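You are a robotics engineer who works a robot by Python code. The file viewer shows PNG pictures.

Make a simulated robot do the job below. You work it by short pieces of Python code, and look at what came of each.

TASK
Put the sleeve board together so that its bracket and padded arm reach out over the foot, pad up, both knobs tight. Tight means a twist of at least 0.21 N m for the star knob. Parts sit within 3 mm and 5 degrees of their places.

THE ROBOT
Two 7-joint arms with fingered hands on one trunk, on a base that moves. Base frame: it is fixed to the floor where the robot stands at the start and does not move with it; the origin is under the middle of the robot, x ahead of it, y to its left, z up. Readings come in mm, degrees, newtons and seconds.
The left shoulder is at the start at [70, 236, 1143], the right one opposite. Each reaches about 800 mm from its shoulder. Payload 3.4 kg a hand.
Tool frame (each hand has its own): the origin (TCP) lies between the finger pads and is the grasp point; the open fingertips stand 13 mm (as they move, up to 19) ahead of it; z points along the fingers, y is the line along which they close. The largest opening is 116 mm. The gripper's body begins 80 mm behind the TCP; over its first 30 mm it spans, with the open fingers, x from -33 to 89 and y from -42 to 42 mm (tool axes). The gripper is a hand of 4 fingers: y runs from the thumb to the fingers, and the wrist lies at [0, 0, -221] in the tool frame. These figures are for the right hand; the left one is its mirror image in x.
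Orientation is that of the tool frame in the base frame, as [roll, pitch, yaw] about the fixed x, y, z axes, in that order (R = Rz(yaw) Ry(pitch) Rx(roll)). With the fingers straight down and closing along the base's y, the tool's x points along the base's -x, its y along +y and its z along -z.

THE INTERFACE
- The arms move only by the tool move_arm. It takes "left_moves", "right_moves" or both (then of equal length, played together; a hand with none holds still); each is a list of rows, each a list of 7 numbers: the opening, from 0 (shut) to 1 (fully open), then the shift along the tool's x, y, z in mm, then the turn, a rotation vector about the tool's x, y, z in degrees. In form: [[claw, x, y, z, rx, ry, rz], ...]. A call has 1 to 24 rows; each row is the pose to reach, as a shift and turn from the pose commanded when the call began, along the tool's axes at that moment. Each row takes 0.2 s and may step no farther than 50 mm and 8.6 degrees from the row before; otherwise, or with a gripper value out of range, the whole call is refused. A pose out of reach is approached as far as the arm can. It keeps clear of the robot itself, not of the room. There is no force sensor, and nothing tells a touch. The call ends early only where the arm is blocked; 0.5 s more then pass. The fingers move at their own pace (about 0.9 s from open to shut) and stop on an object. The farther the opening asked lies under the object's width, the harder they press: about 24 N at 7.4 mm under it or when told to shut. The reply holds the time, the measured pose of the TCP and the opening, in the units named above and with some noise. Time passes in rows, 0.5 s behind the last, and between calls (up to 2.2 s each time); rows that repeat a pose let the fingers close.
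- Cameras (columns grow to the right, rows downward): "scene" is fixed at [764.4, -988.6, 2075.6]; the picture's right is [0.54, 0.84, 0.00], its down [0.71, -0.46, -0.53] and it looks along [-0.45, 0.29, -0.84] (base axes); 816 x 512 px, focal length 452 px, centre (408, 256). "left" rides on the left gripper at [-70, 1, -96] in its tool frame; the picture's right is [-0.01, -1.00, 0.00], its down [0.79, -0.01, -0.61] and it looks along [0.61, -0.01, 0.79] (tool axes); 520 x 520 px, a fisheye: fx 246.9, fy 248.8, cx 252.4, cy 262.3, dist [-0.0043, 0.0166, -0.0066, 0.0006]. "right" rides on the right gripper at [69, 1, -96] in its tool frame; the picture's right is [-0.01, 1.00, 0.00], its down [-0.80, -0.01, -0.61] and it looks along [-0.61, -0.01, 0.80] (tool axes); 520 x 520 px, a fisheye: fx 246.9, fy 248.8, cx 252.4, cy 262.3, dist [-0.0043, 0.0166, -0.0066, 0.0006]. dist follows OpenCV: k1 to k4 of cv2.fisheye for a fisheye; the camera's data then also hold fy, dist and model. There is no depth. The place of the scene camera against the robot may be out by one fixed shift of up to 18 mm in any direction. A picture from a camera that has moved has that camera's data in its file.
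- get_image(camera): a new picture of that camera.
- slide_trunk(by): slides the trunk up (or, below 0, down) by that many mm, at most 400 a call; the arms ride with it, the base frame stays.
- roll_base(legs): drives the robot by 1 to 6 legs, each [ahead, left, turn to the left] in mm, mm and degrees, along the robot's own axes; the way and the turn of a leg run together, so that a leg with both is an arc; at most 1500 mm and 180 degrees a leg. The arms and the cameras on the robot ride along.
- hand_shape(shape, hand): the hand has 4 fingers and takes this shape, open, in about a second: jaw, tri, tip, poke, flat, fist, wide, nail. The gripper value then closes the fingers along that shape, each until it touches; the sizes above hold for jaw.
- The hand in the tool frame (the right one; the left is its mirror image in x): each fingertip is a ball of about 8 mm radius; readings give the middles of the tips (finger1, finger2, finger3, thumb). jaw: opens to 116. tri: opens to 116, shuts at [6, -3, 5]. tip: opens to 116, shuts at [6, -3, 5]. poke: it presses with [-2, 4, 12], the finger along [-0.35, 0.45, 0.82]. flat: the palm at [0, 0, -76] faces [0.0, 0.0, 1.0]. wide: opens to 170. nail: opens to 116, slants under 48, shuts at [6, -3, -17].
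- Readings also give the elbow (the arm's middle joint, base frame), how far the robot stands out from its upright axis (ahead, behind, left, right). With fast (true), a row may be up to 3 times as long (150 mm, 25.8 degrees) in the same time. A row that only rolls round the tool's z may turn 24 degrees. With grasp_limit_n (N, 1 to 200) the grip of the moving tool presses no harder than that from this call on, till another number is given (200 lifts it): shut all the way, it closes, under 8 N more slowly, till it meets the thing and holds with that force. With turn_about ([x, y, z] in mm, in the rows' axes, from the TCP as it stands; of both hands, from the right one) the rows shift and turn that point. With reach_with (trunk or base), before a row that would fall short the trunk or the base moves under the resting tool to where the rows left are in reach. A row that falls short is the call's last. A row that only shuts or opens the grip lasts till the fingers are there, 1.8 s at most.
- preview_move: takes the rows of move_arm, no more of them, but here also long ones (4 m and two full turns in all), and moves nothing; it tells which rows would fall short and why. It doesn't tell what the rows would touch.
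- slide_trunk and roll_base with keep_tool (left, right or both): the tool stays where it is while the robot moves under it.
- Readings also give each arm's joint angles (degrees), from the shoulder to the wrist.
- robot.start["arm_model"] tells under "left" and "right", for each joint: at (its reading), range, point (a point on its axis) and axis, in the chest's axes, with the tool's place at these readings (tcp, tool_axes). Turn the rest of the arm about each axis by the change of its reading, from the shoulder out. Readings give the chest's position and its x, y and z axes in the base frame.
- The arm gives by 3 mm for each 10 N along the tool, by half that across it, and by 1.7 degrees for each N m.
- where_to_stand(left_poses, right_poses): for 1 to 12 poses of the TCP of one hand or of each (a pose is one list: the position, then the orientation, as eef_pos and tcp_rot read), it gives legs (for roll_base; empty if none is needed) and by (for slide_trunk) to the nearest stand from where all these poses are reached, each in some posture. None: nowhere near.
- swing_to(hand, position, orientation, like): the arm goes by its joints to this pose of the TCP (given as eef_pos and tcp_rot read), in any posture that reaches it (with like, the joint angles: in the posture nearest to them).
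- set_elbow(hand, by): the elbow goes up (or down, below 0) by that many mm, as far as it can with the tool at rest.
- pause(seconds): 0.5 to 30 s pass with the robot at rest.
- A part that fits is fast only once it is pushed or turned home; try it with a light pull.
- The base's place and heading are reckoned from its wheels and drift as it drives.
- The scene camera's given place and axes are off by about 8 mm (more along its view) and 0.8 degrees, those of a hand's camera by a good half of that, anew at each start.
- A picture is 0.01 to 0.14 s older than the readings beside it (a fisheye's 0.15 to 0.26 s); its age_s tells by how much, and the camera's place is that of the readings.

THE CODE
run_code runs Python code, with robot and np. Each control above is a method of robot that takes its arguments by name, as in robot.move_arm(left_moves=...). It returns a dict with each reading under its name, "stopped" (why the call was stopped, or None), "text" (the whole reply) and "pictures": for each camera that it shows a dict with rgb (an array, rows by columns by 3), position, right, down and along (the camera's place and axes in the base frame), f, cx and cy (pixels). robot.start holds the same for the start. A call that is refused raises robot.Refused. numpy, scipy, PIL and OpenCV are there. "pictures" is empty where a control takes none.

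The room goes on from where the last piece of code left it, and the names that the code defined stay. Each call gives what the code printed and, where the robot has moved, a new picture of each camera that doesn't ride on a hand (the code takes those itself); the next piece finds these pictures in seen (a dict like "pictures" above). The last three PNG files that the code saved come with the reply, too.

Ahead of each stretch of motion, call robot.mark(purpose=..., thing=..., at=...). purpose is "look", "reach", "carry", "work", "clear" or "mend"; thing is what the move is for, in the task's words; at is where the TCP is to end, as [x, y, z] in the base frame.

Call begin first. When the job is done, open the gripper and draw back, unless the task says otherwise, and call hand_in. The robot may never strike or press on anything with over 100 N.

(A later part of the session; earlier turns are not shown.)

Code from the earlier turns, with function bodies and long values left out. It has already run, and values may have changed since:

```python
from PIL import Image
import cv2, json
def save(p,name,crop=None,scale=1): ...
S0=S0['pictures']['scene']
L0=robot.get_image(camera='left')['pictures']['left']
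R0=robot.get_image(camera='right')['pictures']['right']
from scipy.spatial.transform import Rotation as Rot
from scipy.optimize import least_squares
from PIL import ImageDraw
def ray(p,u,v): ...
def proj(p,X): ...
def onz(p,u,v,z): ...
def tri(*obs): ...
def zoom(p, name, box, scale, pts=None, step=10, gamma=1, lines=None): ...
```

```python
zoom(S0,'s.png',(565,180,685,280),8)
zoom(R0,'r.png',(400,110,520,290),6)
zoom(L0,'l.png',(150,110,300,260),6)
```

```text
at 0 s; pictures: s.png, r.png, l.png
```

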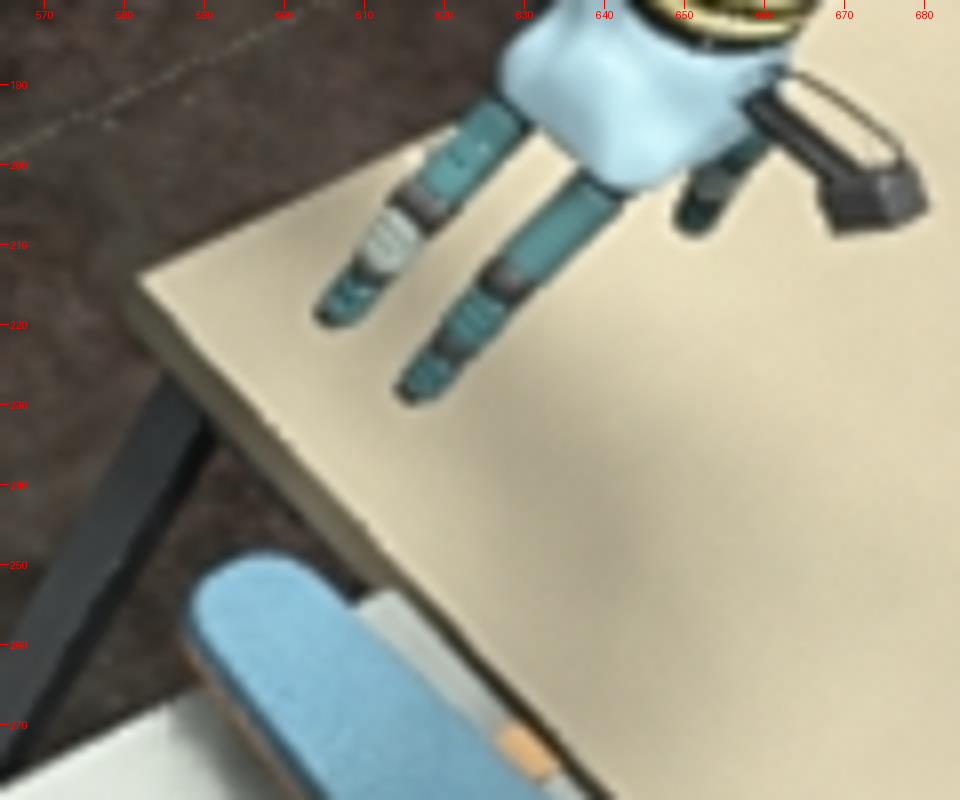

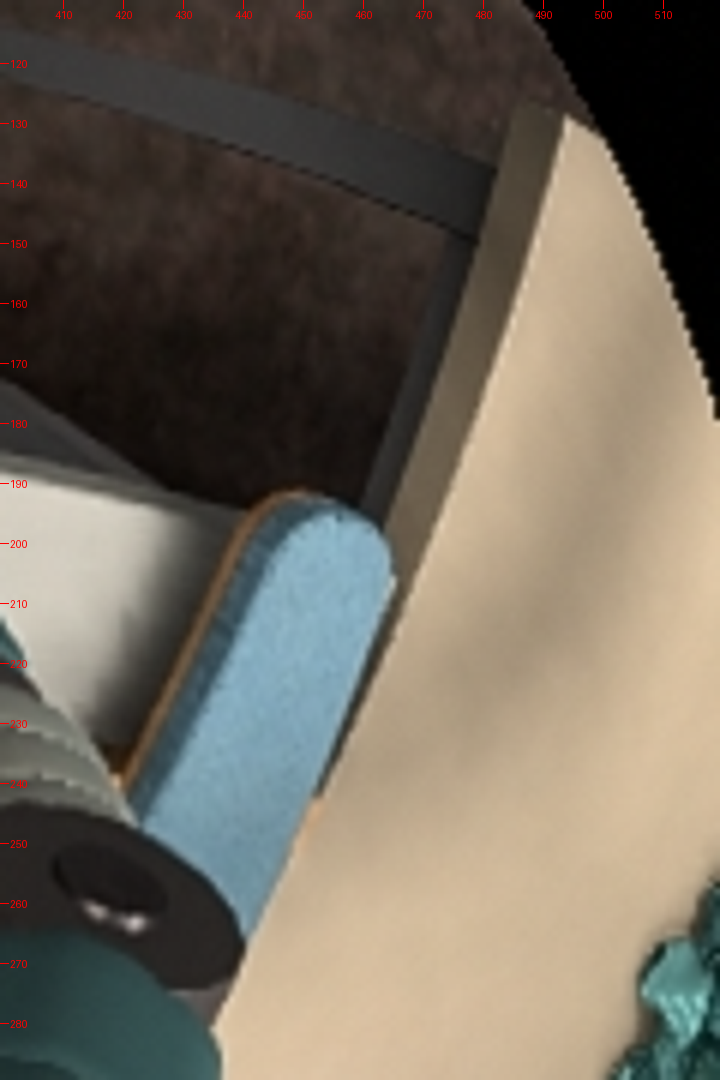

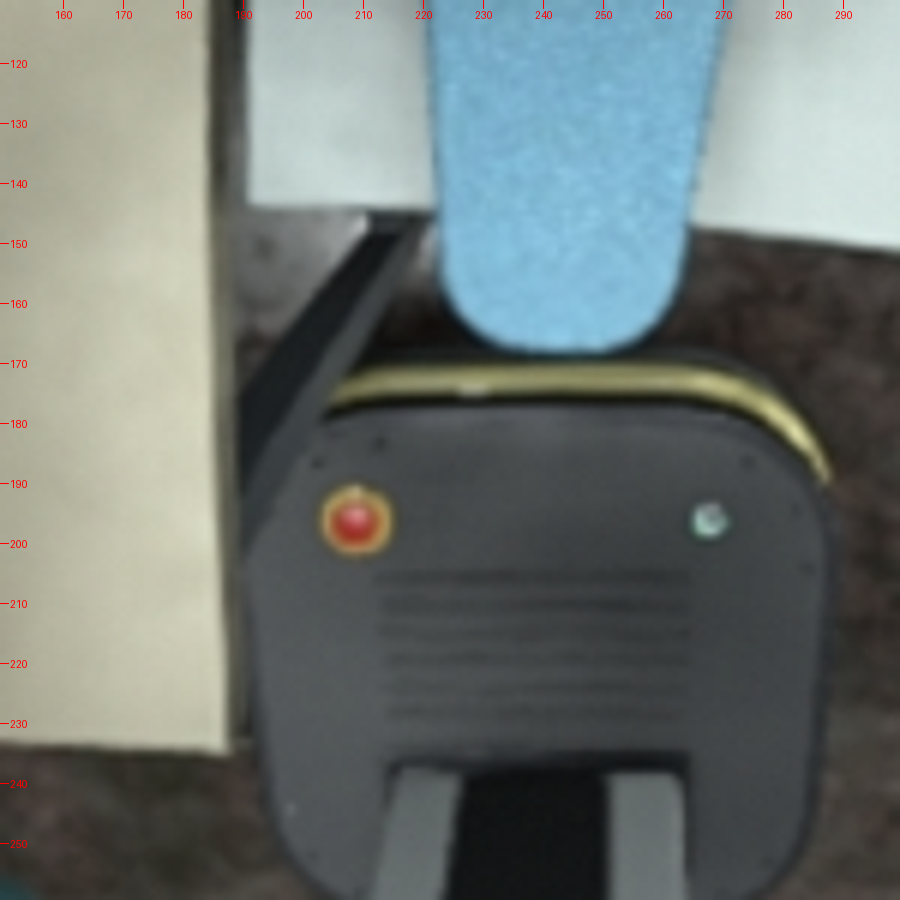

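```python
def grab(cam,n=6):
    ps=[robot.get_image(camera=cam)['pictures'][cam] for _ in range(n)]
    p=dict(ps[-1]); p['cam']=cam
    p['rgb']=np.mean([q['rgb'].astype(float) for q in ps[(1 if n>2 else 0):]],0).round().astype(np.uint8)
    p['position']=np.mean([q['position'] for q in ps],0)
    M=np.mean([np.c_[q['right'],q['down'],q['along']] for q in ps],0)
    U,_,Vt=np.linalg.svd(M);M=U@Vt
    p['right'],p['down'],p['along']=M.T
    p['sd']=np.std([q['position'] for q in ps],0)
    return p
PIC={}
PIC['S0']=grab('scene');PIC['L0']=grab('left');PIC['R0']=grab('right')
for k in PIC: print(k,PIC[k]['position'],PIC[k]['sd'])
CAL={c:np.zeros(6) for c in ('scene','left','right')}
def cal(p,c=None):
    c=CAL[p['cam']] if c is None else c
    M=np.c_[p['right'],p['down'],p['along']]
    q=dict(p);q['position']=p['position']+M@c[:3]
    M=M@Rot.from_rotvec(np.radians(c[3:6])).as_matrix()
    q['right'],q['down'],q['along']=M.T
    return q
OBS={
'sAb':{'S0':(569.6,341.2),'L0':(412,71),'R0':(305,273.5)},
'sBb':{'S0':(552.4,351.5),'L0':(440,83.8),'R0':(271.5,272.5)},
'sAt':{'S0':(583.2,324.6),'R0':(317,324)},
'sBt':{'S0':(564.9,335.5),'R0':(276,325)},
'h1':{'S0':(583.9,292.8),'L0':(371,107.6)},
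'h2':{'S0':(597.5,310.3),'L0':(379.8,62.7)},
'bTNR':{'S0':(573.3,289.2),'L0':(379.5,129)},
'bTNL':{'S0':(583.3,284),'L0':(354.2,121)},
'bBNR':{'S0':(564.8,302.3),'R0':(356,218.3)},
'bTFR':{'S0':(620,351.3),'R0':(334,336.3)},
'k1':{'S0':(602.2,385.8),'R0':(290.5,322.7)},
'k2':{'S0':(566.4,426.6),'R0':(221.3,330.3)},
'tNR':{'S0':(418,354.8),'R0':(85.3,172),'L0':(501.3,205.8)},
't2NL':{'S0':(421.3,367.8),'R0':(84.6,192.2),'L0':(508,193.2)},
'tNL':{'S0':(613.6,252.8),'L0':(190.6,143.6)},
't3':{'S0':(581.6,214),'L0':(187.6,235),'R0':(493.8,128.3)},
'led':{'S0':(491.5,282),'L0':(267.7,196.2),'R0':(335.5,59)},
'supL1':{'S0':(629.8,269.3),'L0':(199.8,95.7)},
'supR1':{'S0':(596.7,288.2),'L0':(293.6,100.3)},
'supR2':{'S0':(601.3,294),'L0':(295.4,85.3)},
}
def BA(extra=None,verbose=True,picsig=(0.4,0.1)):
    names=[n for n in OBS if len(OBS[n])>=2]
    X0=np.array([tri(*[(cal(PIC[k]),*uv) for k,uv in OBS[n].items()])[0] for n in names])
    cams=['scene','left','right']; pk=[k for k in PIC if PIC[k]['cam']!='scene' and any(k in OBS[n] for n in names)]
    sig={'scene':[10,10,14,.6,.6,.6],'left':[3,3,4,.4,.4,.4],'right':[3,3,4,.4,.4,.4]}
    def unpack(x):
        C={c:x[6*i:6*i+6] for i,c in enumerate(cams)}
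        D={k:x[18+6*i:24+6*i] for i,k in enumerate(pk)}
        X=dict(zip(names,x[18+6*len(pk):].reshape(-1,3)))
        return C,D,X
    def res(x,det=False):
        C,D,X=unpack(x);r=[];dd=[]
        P={k:cal(PIC[k],C[PIC[k]['cam']]+D.get(k,0)) for k in PIC}
        for n in names:
            for k,uv in OBS[n].items():
                e=proj(P[k],X[n])-uv; r+=list(e/.5); dd.append((n,k,e.round(1)))
        if det: return dd
        for c in cams: r+=list(C[c]/sig[c])
        for k in pk: r+=list(D[k]/np.array([picsig[0]]*3+[picsig[1]]*3))
        if extra: r+=list(extra(X,P))
        return np.array(r)
    x0=np.r_[np.concatenate([CAL[c] for c in cams]),np.zeros(6*len(pk)),X0.ravel()]
    s=least_squares(res,x0,loss='soft_l1',f_scale=2,x_scale='jac')
    C,D,X=unpack(s.x)
    cov=np.linalg.inv(s.jac.T@s.jac); sd=np.sqrt(np.diag(cov)); Cs,Ds,Xs=unpack(sd)
    for c in cams: CAL[c]=C[c].copy()
    if verbose:
        for c in cams: print(c,C[c].round(2),Cs[c].round(2))
        for n in names: print(n,X[n].round(1),Xs[n].round(1))
        print('big residuals',[(n,k,list(e)) for n,k,e in res(s.x,True) if np.abs(e).max()>.9])
    return X,D
np.set_printoptions(suppress=True,linewidth=160,precision=2,legacy='1.25') if np.__version__>='2' else np.set_printoptions(suppress=True,linewidth=160,precision=2)
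def extra(X,P):
    r=[]
    r+=list((X['sAb']-X['sAt'])[:2]/.4)+list((X['sBb']-X['sBt'])[:2]/.4)
    r+=[(X['sAb']-X['sBb'])[2]/.3,(X['sAt']-X['sBt'])[2]/.3,(X['k1']-X['k2'])[2]/.3]
    r+=[(X[a]-X['h1'])[2]/.5 for a in('h2','bTNR','bTNL','bTFR')]
    r+=[(X[a]-X['tNR'])[2]/.5 for a in('tNL','bBNR')]
    return r
X,D=BA(extra)
def topview(p,z,name,xr,yr,s=2,step=50,pts=None):
    xs=np.arange(xr[1],xr[0],-1/s);ys=np.arange(yr[1],yr[0],-1/s)
    G=np.stack(np.meshgrid(xs,ys,indexing='ij'),-1).reshape(-1,2)
    uv=proj(p,np.c_[G,np.full(len(G),z)]).reshape(len(xs),len(ys),2).astype(np.float32)
    im=Image.fromarray(cv2.remap(p['rgb'],uv[...,0],uv[...,1],cv2.INTER_CUBIC));d=ImageDraw.Draw(im)
    for x in range((xr[0]//step+1)*step,xr[1],step):
        d.line([0,(xr[1]-x)*s,10,(xr[1]-x)*s],fill='red');d.text((12,(xr[1]-x)*s-5),str(x),fill='red')
        for y in range((yr[0]//step+1)*step,yr[1],step):
            d.ellipse([(yr[1]-y)*s-1,(xr[1]-x)*s-1,(yr[1]-y)*s+1,(xr[1]-x)*s+1],fill='red')
    for y in range((yr[0]//step+1)*step,yr[1],step):
        d.line([(yr[1]-y)*s,0,(yr[1]-y)*s,10],fill='red');d.text(((yr[1]-y)*s-10,12),str(y),fill='red')
    if pts is not None:
        for q in pts:
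            a,b=(yr[1]-q[1])*s,(xr[1]-q[0])*s
            d.line([a-5,b,a+5,b],fill='lime');d.line([a,b-5,a,b+5],fill='lime')
    im.save(name)
topview(cal(PIC['S0']),805,'top.png',(380,1000),(-800,100),1.5)
```

```text
S0 [ 764.4 -988.6 2075.6] [0. 0. 0.]
L0 [ 525.5  -56.5 1185.9] [0.00000000e+00 0.00000000e+00 2.27373675e-13]
R0 [ 317.2 -408.9 1154.6] [0.00000000e+00 5.68434189e-14 2.27373675e-13]
scene [ 4.08  1.28 -0.84 -0.57 -0.13 -0.44] [6.07 5.64 9.88 0.23 0.22 0.26]
left [-0.04  0.68 -1.31 -0.05 -0.13  0.19] [2.67 2.58 2.89 0.26 0.24 0.25]
right [-0.29 -0.74  1.15  0.44 -0.2  -0.07] [2.52 2.6  2.8  0.28 0.24 0.23]
sAb [ 612.1 -312.7  796.8] [3.3 2.7 4.2]
sBb [ 608.9 -376.8  796.7] [3.3 2.8 4.2]
sAt [ 612.  -312.7  919.9] [3.3 2.7 3.5]
sBt [ 608.9 -376.8  919.9] [3.3 2.8 3.5]
h1 [ 530.7 -208.7  868.6] [3.  2.5 3.8]
h2 [ 594.4 -215.4  868.6] [3.2 2.6 3.8]
bTNR [ 504.  -225.7  868.5] [2.9 2.5 3.8]
bTNL [ 508.5 -187.3  868.5] [2.9 2.5 3.8]
bBNR [ 504.9 -223.9  774.2] [3.3 3.1 4.6]
bTFR [ 718.  -249.4  868.6] [4.  3.  3.8]
k1 [ 760.3 -326.   794.1] [4.2 3.2 4.6]
k2 [ 787.6 -488.   794.1] [4.5 3.6 4.6]
tNR [ 398.  -711.1  774.2] [3.6 4.8 4.6]
t2NL [ 436.5 -725.3  773.3] [3.7 4.8 4.8]
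tNL [455.2  46.4 774.2] [3.3 3.9 4.6]
t3 [275.3  72.5 773. ] [3.6 4.1 4.7]
led [ 136.3 -120.8  235.5] [ 5.7  4.6 11.5]
supL1 [534.7  20.5 803.7] [3.3 3.7 6. ]
supR1 [ 526.7 -117.   798.9] [3.2 2.8 4.9]
supR2 [ 550.1 -118.9  798.1] [3.2 2.8 4.9]
big residuals []
at 0 s; pictures: top.png
```

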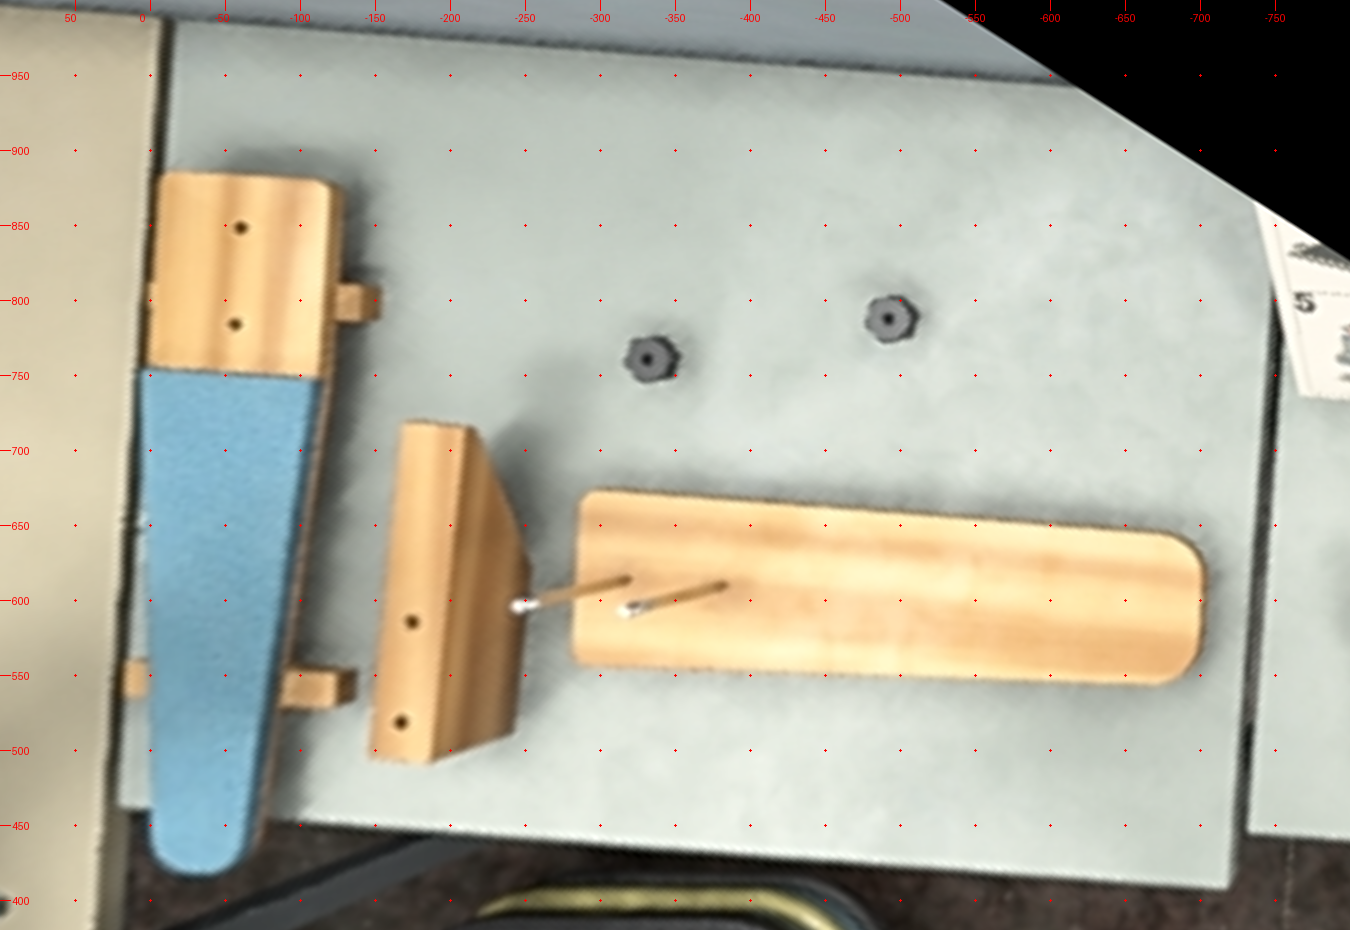

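```python
topview(cal(PIC['R0']),0,'f1.png',(-300,1100),(-1000,500),.75,100)
topview(cal(PIC['L0']),0,'f2.png',(-300,1100),(-1000,500),.75,100)
topview(cal(PIC['S0']),200,'f3.png',(-400,700),(-700,500),.9,100)
```

```text
at 0 s; pictures: f1.png, f2.png, f3.png
```

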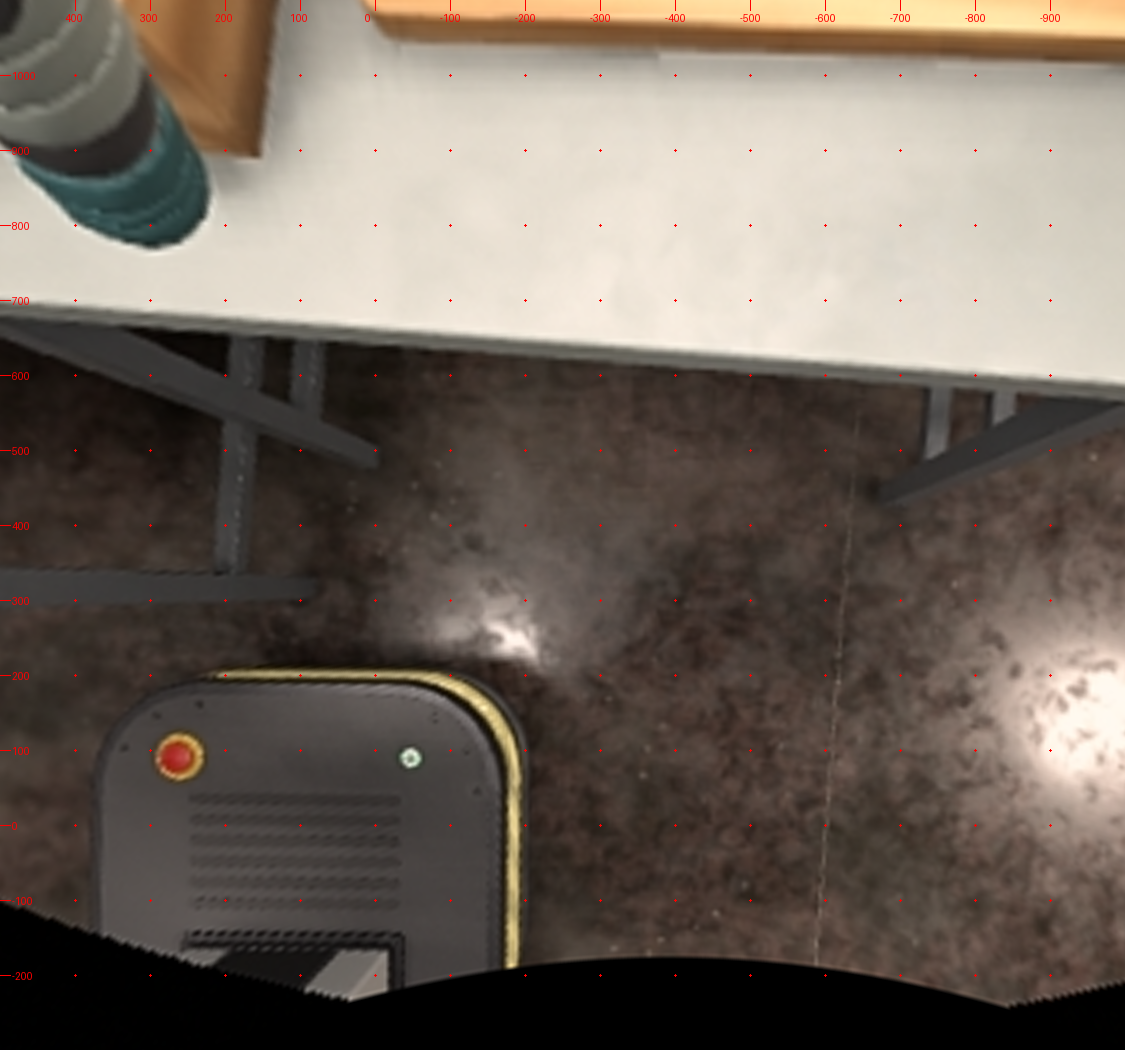

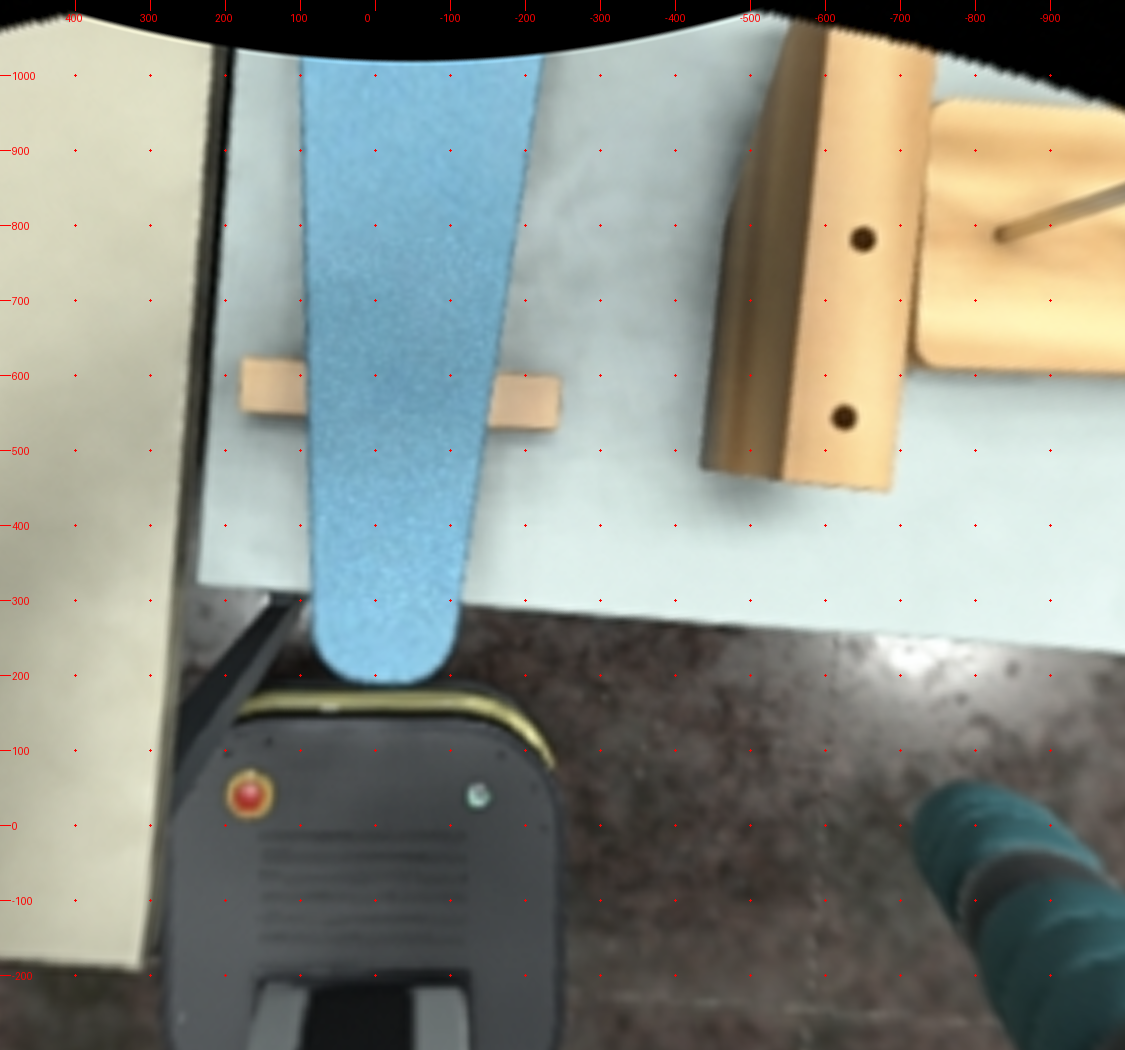

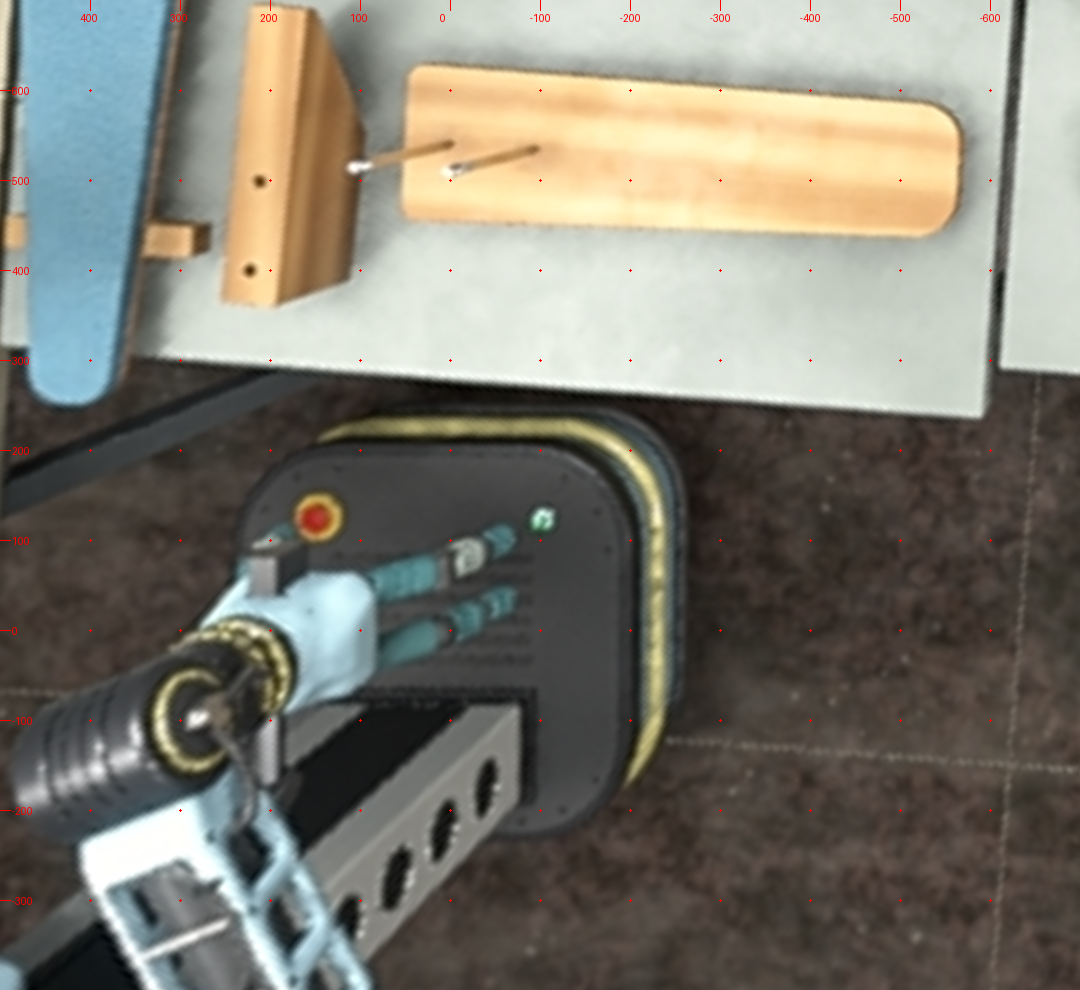

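```python
AM=robot.start['arm_model']
def fk(hand,q):
    m=AM[hand];R=np.eye(3);t=np.zeros(3);pts=[]
    for i in range(7):
        a=np.array(m['axis'][i]);a=a/np.linalg.norm(a);p=np.array(m['point'][i])
        pts.append(R@p+t)
        Ri=Rot.from_rotvec(a*np.radians(q[i]-m['at'][i])).as_matrix()
        t=R@(p-Ri@p)+t;R=R@Ri
    return R@np.array(m['tcp'])+t,R@np.array(m['tool_axes']).T,np.array(pts)
def Rdown(yaw): # yaw: turn from the start orientation, about base z
    return Rot.from_euler('xyz',[180,0,180+yaw],degrees=True).as_matrix()
def ik(hand,P,R,base,q0):
    Rb=Rot.from_euler('z',base[2],degrees=True).as_matrix();c=np.array([base[0],base[1],base[3] if len(base)>3 else 1143.5])
    P=Rb.T@(np.array(P)-c);R=Rb.T@R
    rg=np.array(AM[hand]['range'])
    def f(q):
        p,r,_=fk(hand,q)
        return np.r_[p-P,Rot.from_matrix(r@R.T).as_rotvec()*300,(q-q0)*.003]
    s=least_squares(f,np.clip(q0,rg[:,0]+1,rg[:,1]-1),bounds=(rg[:,0],rg[:,1]))
    return s.x,np.linalg.norm(s.fun[:6]),Rb@fk(hand,s.x)[2][3]+c
for k,uv in {'aA':(691.8,361),'aB':(674.8,342.5),'c1':(652.5,342),'c2':(681,324.5),'nose':(592,250.5)}.items():
    print(k,onz(cal(PIC['S0']),*uv,815))
tasks={'right':[((599,-216,848),-6),((609,-382,1005),-93),((609,-382,868),-93),((788,-488,788),-3),((609,-377,925),-3),((760,-326,788),-3),((612,-313,925),-3)],
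'left':[((715,-66,808),-4),((715,-66,960),-4),((605,-447,940),87),((760,-326,788),0),((612,-313,925),0)]}
for base in [(200,-300,-3.5),(220,-290,0),(230,-300,-3.5)]:
    print(base)
    for h in tasks:
        q=np.array(AM[h]['at'])
        for P,y in tasks[h]:
            q,e,el=ik(h,P,Rdown(y),base,q);print(' ',h,P,y,q.round(0),round(e,1),el.round(0))
def pose(P,y): return list(map(float,P))+[180,0,(180+y+180)%360-180]
print(robot.where_to_stand(left_poses=[pose(*t) for t in tasks['left'][:3]],right_poses=[pose(*t) for t in tasks['right']])['text'])
```

```text
aA [847.41 -67.57 815.  ]
aB [783.43 -64.11 815.  ]
c1 [ 747.17 -118.18  815.  ]
c2 [755.03  -2.96 815.  ]
nose [419.97 -39.45 815.  ]
(200, -300, -3.5)
  right (599, -216, 848) -6 [-66. 147.  61. 124.  97. -51.  -2.] 169.8 [ 472. -679. 1231.]
  right (609, -382, 1005) -93 [-66. 147.  79. 109. 110. -84.  73.] 16.9 [ 470. -677. 1239.]
  right (609, -382, 868) -93 [-66. 147.  57. 116. 101. -60.  74.] 43.1 [ 472. -680. 1229.]
  right (788, -488, 788) -3 [-66. 147.  39.  91. 113. -45. -48.] 106.8 [ 472. -685. 1222.]
  right (609, -377, 925) -3 [-66. 147.  66. 114. 105. -70. -16.] 30.6 [ 472. -678. 1234.]
  right (760, -326, 788) -3 [-66. 147.  49. 105. 102. -44. -29.] 173.0 [ 472. -682. 1226.]
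  right (612, -313, 925) -3 [-66. 147.  68. 117. 104. -66. -12.] 78.5 [ 472. -678. 1235.]
  left (715, -66, 808) -4 [ 80.  51. -97.  90. -97.  76. -50.] 0.0 [ 483.  117. 1106.]
  left (715, -66, 960) -4 [ 94.  54. -89.  94. -87.  94. -50.] 0.0 [ 479.  125. 1158.]
  left (605, -447, 940) 87 [ 94.  -8. -91.  72. -86.  90.  81.] 0.0 [ 544. -148. 1161.]
  left (760, -326, 788) 0 [ 78.  -3. -99.  41. -91.  76. -41.] 0.0 [ 544. -125. 1084.]
  left (612, -313, 925) 0 [ 94.  20. -93. 101. -87.  87.  -6.] 0.0 [ 551.  -15. 1159.]
(220, -290, 0)
  right (599, -216, 848) -6 [-66. 147.  60. 125.  97. -52.   2.] 140.9 [ 515. -652. 1231.]
  right (609, -382, 1005) -93 [-50. 147.  63. 114. 120. -75.  73.] 0.0 [ 482. -651. 1291.]
  right (609, -382, 868) -93 [-66. 147.  55. 118.  99. -62.  80.] 11.8 [ 515. -653. 1229.]
  right (788, -488, 788) -3 [-66. 147.  35.  90. 115. -46. -48.] 69.8 [ 514. -659. 1221.]
  right (609, -377, 925) -3 [-65. 147.  64. 116. 105. -71. -11.] 0.0 [ 512. -651. 1238.]
  right (760, -326, 788) -3 [-66. 147.  46. 105. 103. -45. -26.] 136.4 [ 515. -656. 1225.]
  right (612, -313, 925) -3 [-66. 147.  68. 118. 104. -69.  -8.] 47.0 [ 514. -651. 1234.]
  left (715, -66, 808) -4 [ 80.  47. -97.  92. -97.  76. -48.] 0.0 [ 492.  128. 1104.]
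  left (715, -66, 960) -4 [ 94.  49. -89.  96. -87.  94. -47.] 0.0 [ 488.  136. 1159.]
  left (605, -447, 940) 87 [ 94. -15. -91.  69. -85.  89.  81.] 0.0 [ 544. -148. 1162.]
  left (760, -326, 788) 0 [  78.   -9. -100.   39.  -91.   76.  -41.] 0.0 [ 547. -122. 1084.]
  left (612, -313, 925) 0 [ 94.  14. -93. 100. -87.  87.  -5.] 0.0 [ 559.  -13. 1161.]
(230, -300, -3.5)
  right (599, -216, 848) -6 [-66. 147.  62. 127.  96. -51.   1.] 164.1 [ 502. -679. 1231.]
  right (609, -382, 1005) -93 [-66. 147.  80. 114. 110. -85.  78.] 7.6 [ 500. -676. 1240.]
  right (609, -382, 868) -93 [-66. 147.  58. 121.  99. -61.  79.] 34.5 [ 502. -680. 1230.]
  right (788, -488, 788) -3 [-66. 147.  39.  94. 111. -46. -46.] 88.4 [ 502. -685. 1222.]
  right (609, -377, 925) -3 [-66. 147.  67. 118. 104. -70. -11.] 21.7 [ 502. -678. 1234.]
  right (760, -326, 788) -3 [-66. 147.  49. 108. 101. -44. -25.] 158.9 [ 502. -682. 1226.]
  right (612, -313, 925) -3 [-66. 147.  69. 121. 104. -67.  -8.] 70.7 [ 501. -678. 1235.]
  left (715, -66, 808) -4 [ 80.  56. -98.  99. -98.  75. -46.] 0.0 [ 498.  133. 1110.]
  left (715, -66, 960) -4 [ 95.  58. -89. 103. -86.  94. -46.] 0.0 [ 492.  141. 1158.]
  left (605, -447, 940) 87 [ 95.  -7. -92.  79. -85.  89.  87.] 0.0 [ 575. -144. 1165.]
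  left (760, -326, 788) 0 [  80.    4. -102.   57.  -92.   74.  -32.] 0.0 [ 580.  -94. 1091.]
  left (612, -313, 925) 0 [ 96.  21. -95. 107. -86.  86.  -1.] 0.0 [ 580.  -11. 1167.]
legs: [[300.0, -300.0, 0.0]]
by: 0.0
at 0 s; pictures: scene
```

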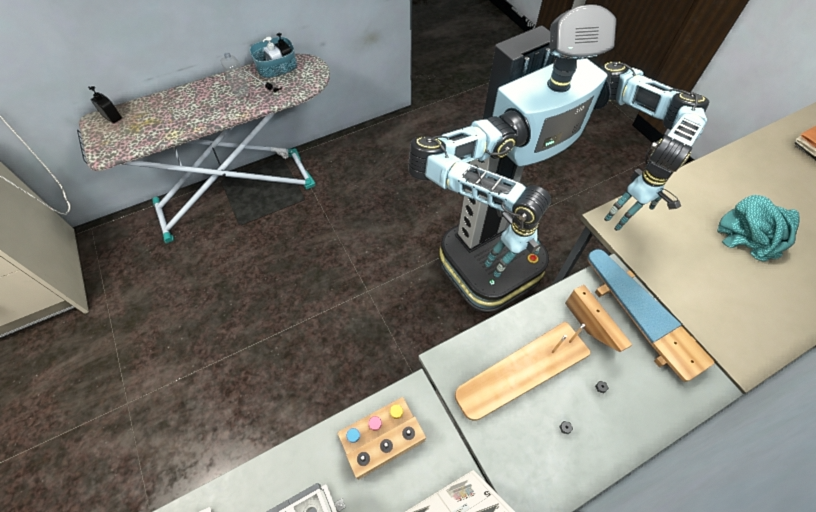

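```python
LOG=[]
def show(r,hands=('left','right')):
    LOG.append({k:v for k,v in r.items() if k!='pictures'})
    global LAST; LAST=r
    print('t',r.get('time'),'stopped:',r['stopped'],'base',r.get('robot x, y, heading'),'chest',r.get('chest position'))
    for h in hands:
        print(' ',h,r[h+'_eef_pos'],r[h+'_tcp_rot'],'open',r[h+'_opening'],'q',r[h+'_joint angles'])
robot.mark(purpose='reach',thing='bracket (drive to the stand in front of the sleeve board parts)',at=[597,-718,1058])
r=robot.roll_base(legs=[[25,-160,0],[185,-150,0]])
show(r);print(r['text'])
PIC['L1']=grab('left',1);PIC['R1']=grab('right',1);PIC['S1']=grab('scene',1)
save(PIC['L1'],'l.png',None,2);save(PIC['R1'],'r.png',None,2)
```

```text
t 3.0 stopped: None base [204.6, -312.1, 0.2] chest [206.9, -311.6, 1143.8]
  left [660.8, -363.5, 1089.8] [-180.0, -0.1, -179.9] open 115.8 q [105.5, 0.7, -78.4, 68.6, -79.4, 106.2, -18.9]
  right [590.8, -715.2, 1061.1] [-179.9, 0.1, -179.8] open 115.9 q [0.4, 106.2, 14.9, 109.2, 110.5, -98.4, -67.2]
time: 3.0
left_eef_pos: [660.8, -363.5, 1089.8]
left_tcp_rot: [-180.0, -0.1, -179.9]
left_opening: 115.8
left_shape: jaw
left_fingertips: [[-19.5, 66.2, 4.8], [19.8, 65.8, 5.0], [18.8, -66.2, 5.3], [-19.2, -65.7, 5.4]]
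left_joint angles: [105.5, 0.7, -78.4, 68.6, -79.4, 106.2, -18.9]
left_elbow: [540.3, -100.6, 1220.6]
right_eef_pos: [590.8, -715.2, 1061.1]
right_tcp_rot: [-179.9, 0.1, -179.8]
right_opening: 115.9
right_shape: jaw
right_fingertips: [[18.7, 66.1, 5.2], [-19.3, 65.7, 4.6], [-19.2, -66.2, 4.3], [18.5, -66.1, 4.9]]
right_joint angles: [0.4, 106.2, 14.9, 109.2, 110.5, -98.4, -67.2]
right_elbow: [304.1, -806.1, 1228.3]
trunk travel left (down, up): [-650.0, 290.0]
robot x, y, heading: [204.6, -312.1, 0.2]
stands out: [549.0, 263.0, 293.0, 567.0]
chest position: [206.9, -311.6, 1143.8]
chest axes: [[1.0, 0.002, -0.0005], [-0.002, 1.0, 0.0003], [0.0005, -0.0003, 1.0]]
at 3 s; pictures: scene, l.png, r.png
```

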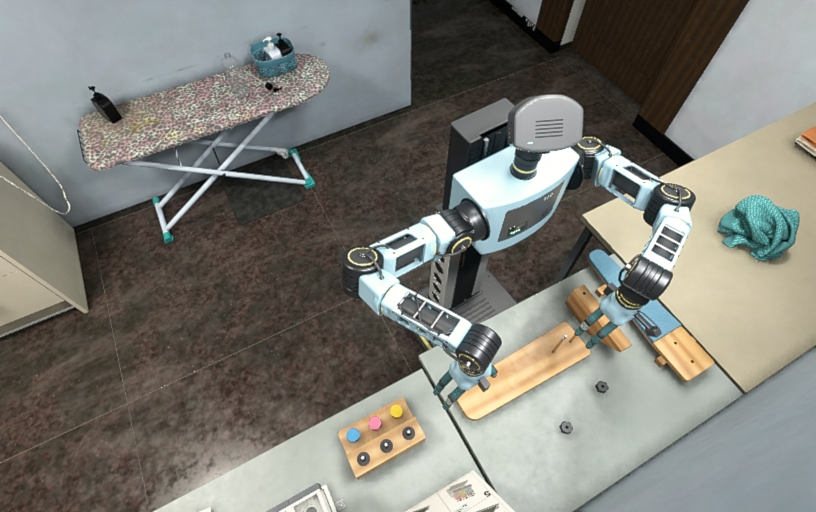

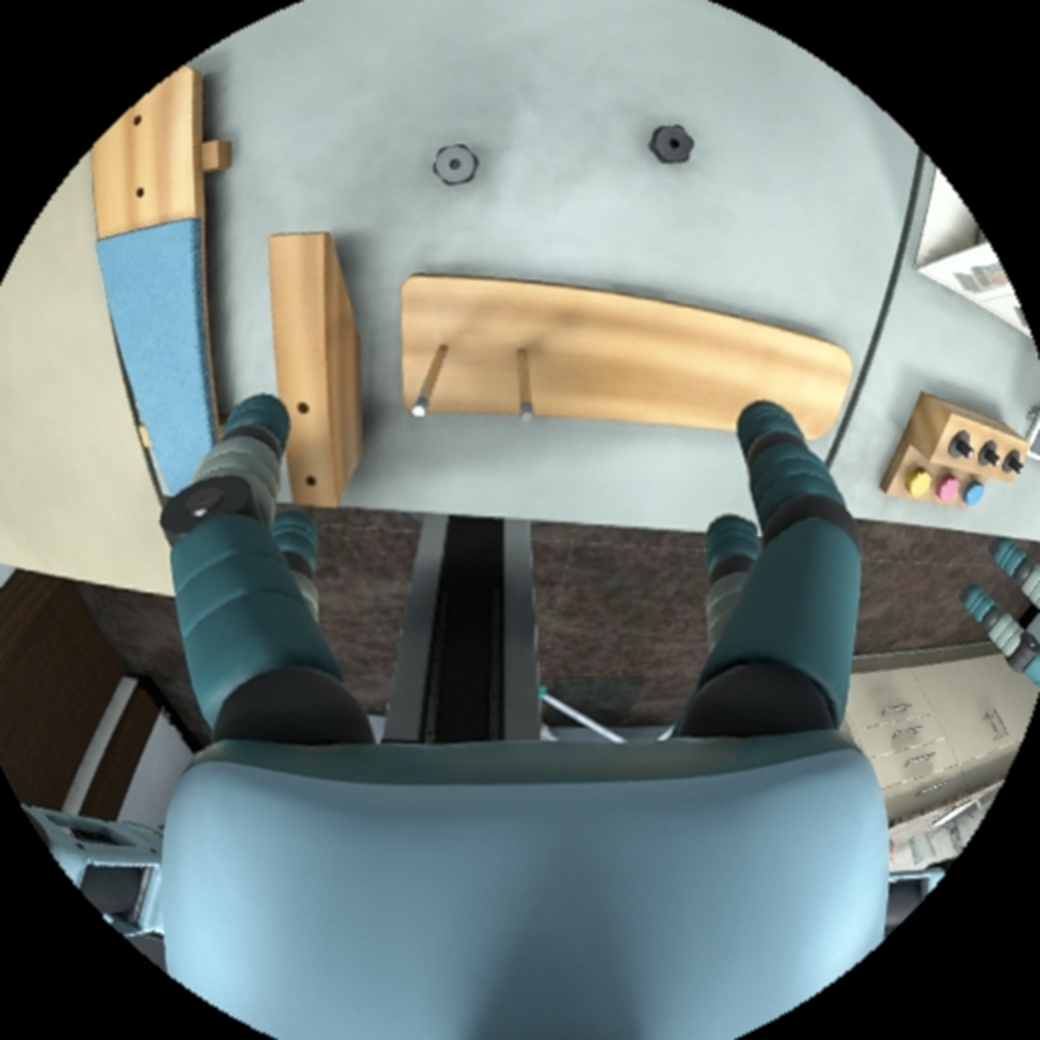

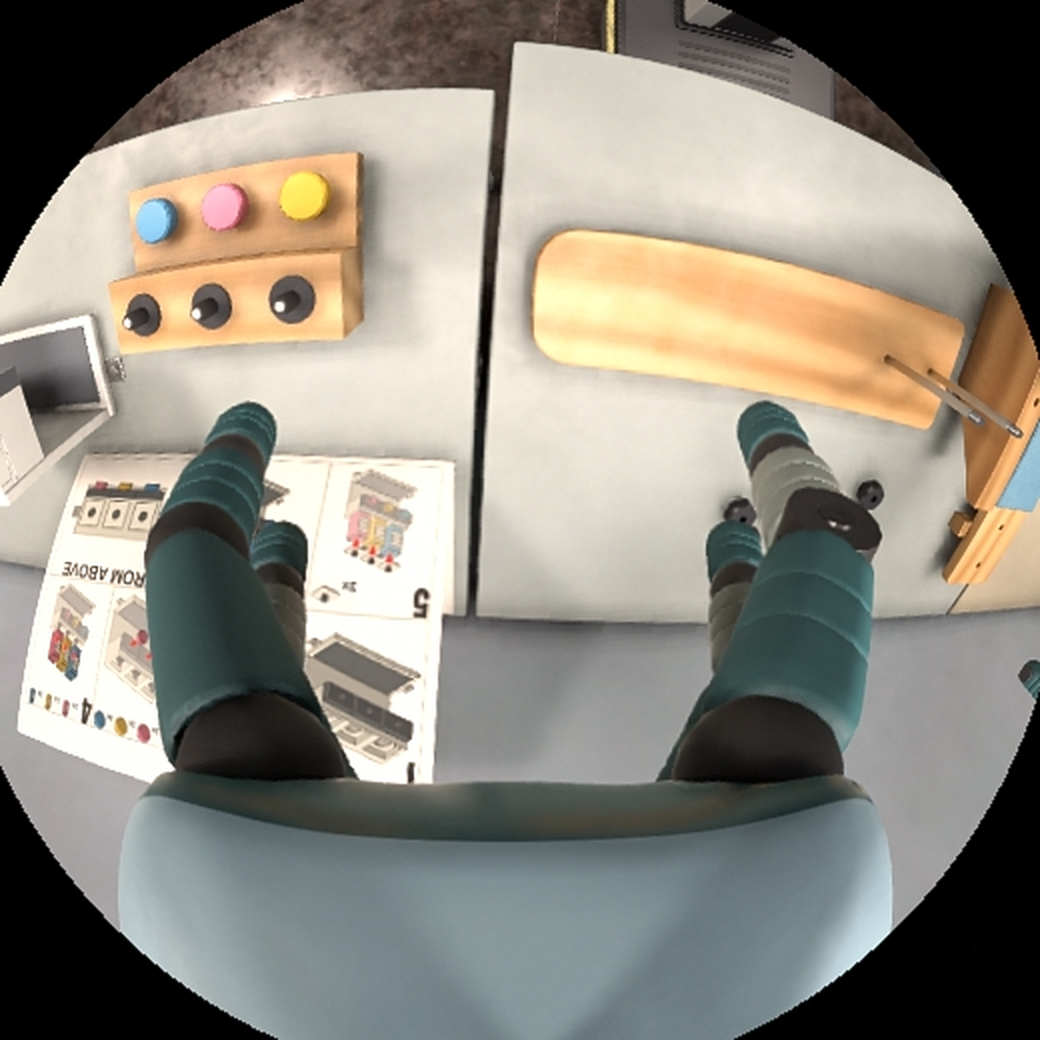

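```python
def info(p): print(p['position'],p['right'].round(4),p['down'].round(4),p['along'].round(4),p['age_s'])
np.set_printoptions(precision=4)
info(PIC['L1']);info(PIC['R1'])
g=robot.get_image(camera='left');print(g['text'],g['taken'])
PIC['L1']=grab('left',1);PIC['R1']=grab('right',1)
info(PIC['L1']);info(PIC['R1'])
np.set_printoptions(precision=2)
zoom(PIC['L1'],'l.png',(125,105,285,265),7)
zoom(PIC['L1'],'l2.png',(30,20,130,130),9)
zoom(PIC['R1'],'r.png',(420,130,520,300),7)
```

```text
[ 729.4 -364.5 1186.3] [ 0.0125 -0.9999  0.0019] [-0.7955 -0.0088  0.6059] [-0.6058 -0.0091 -0.7955] 0.227
[ 523.2 -714.5 1156. ] [0.0083 1.     0.0027] [ 0.795  -0.0082  0.6066] [ 0.6066 -0.0029 -0.795 ] 0.231
taken 
[ 729.4 -364.5 1186.3] [ 0.0125 -0.9999  0.0019] [-0.7955 -0.0088  0.6059] [-0.6058 -0.0091 -0.7955] 0.227
[ 523.2 -714.5 1156. ] [0.0083 1.     0.0027] [ 0.795  -0.0082  0.6066] [ 0.6066 -0.0029 -0.795 ] 0.231
at 3 s; pictures: l.png, l2.png, r.png
```

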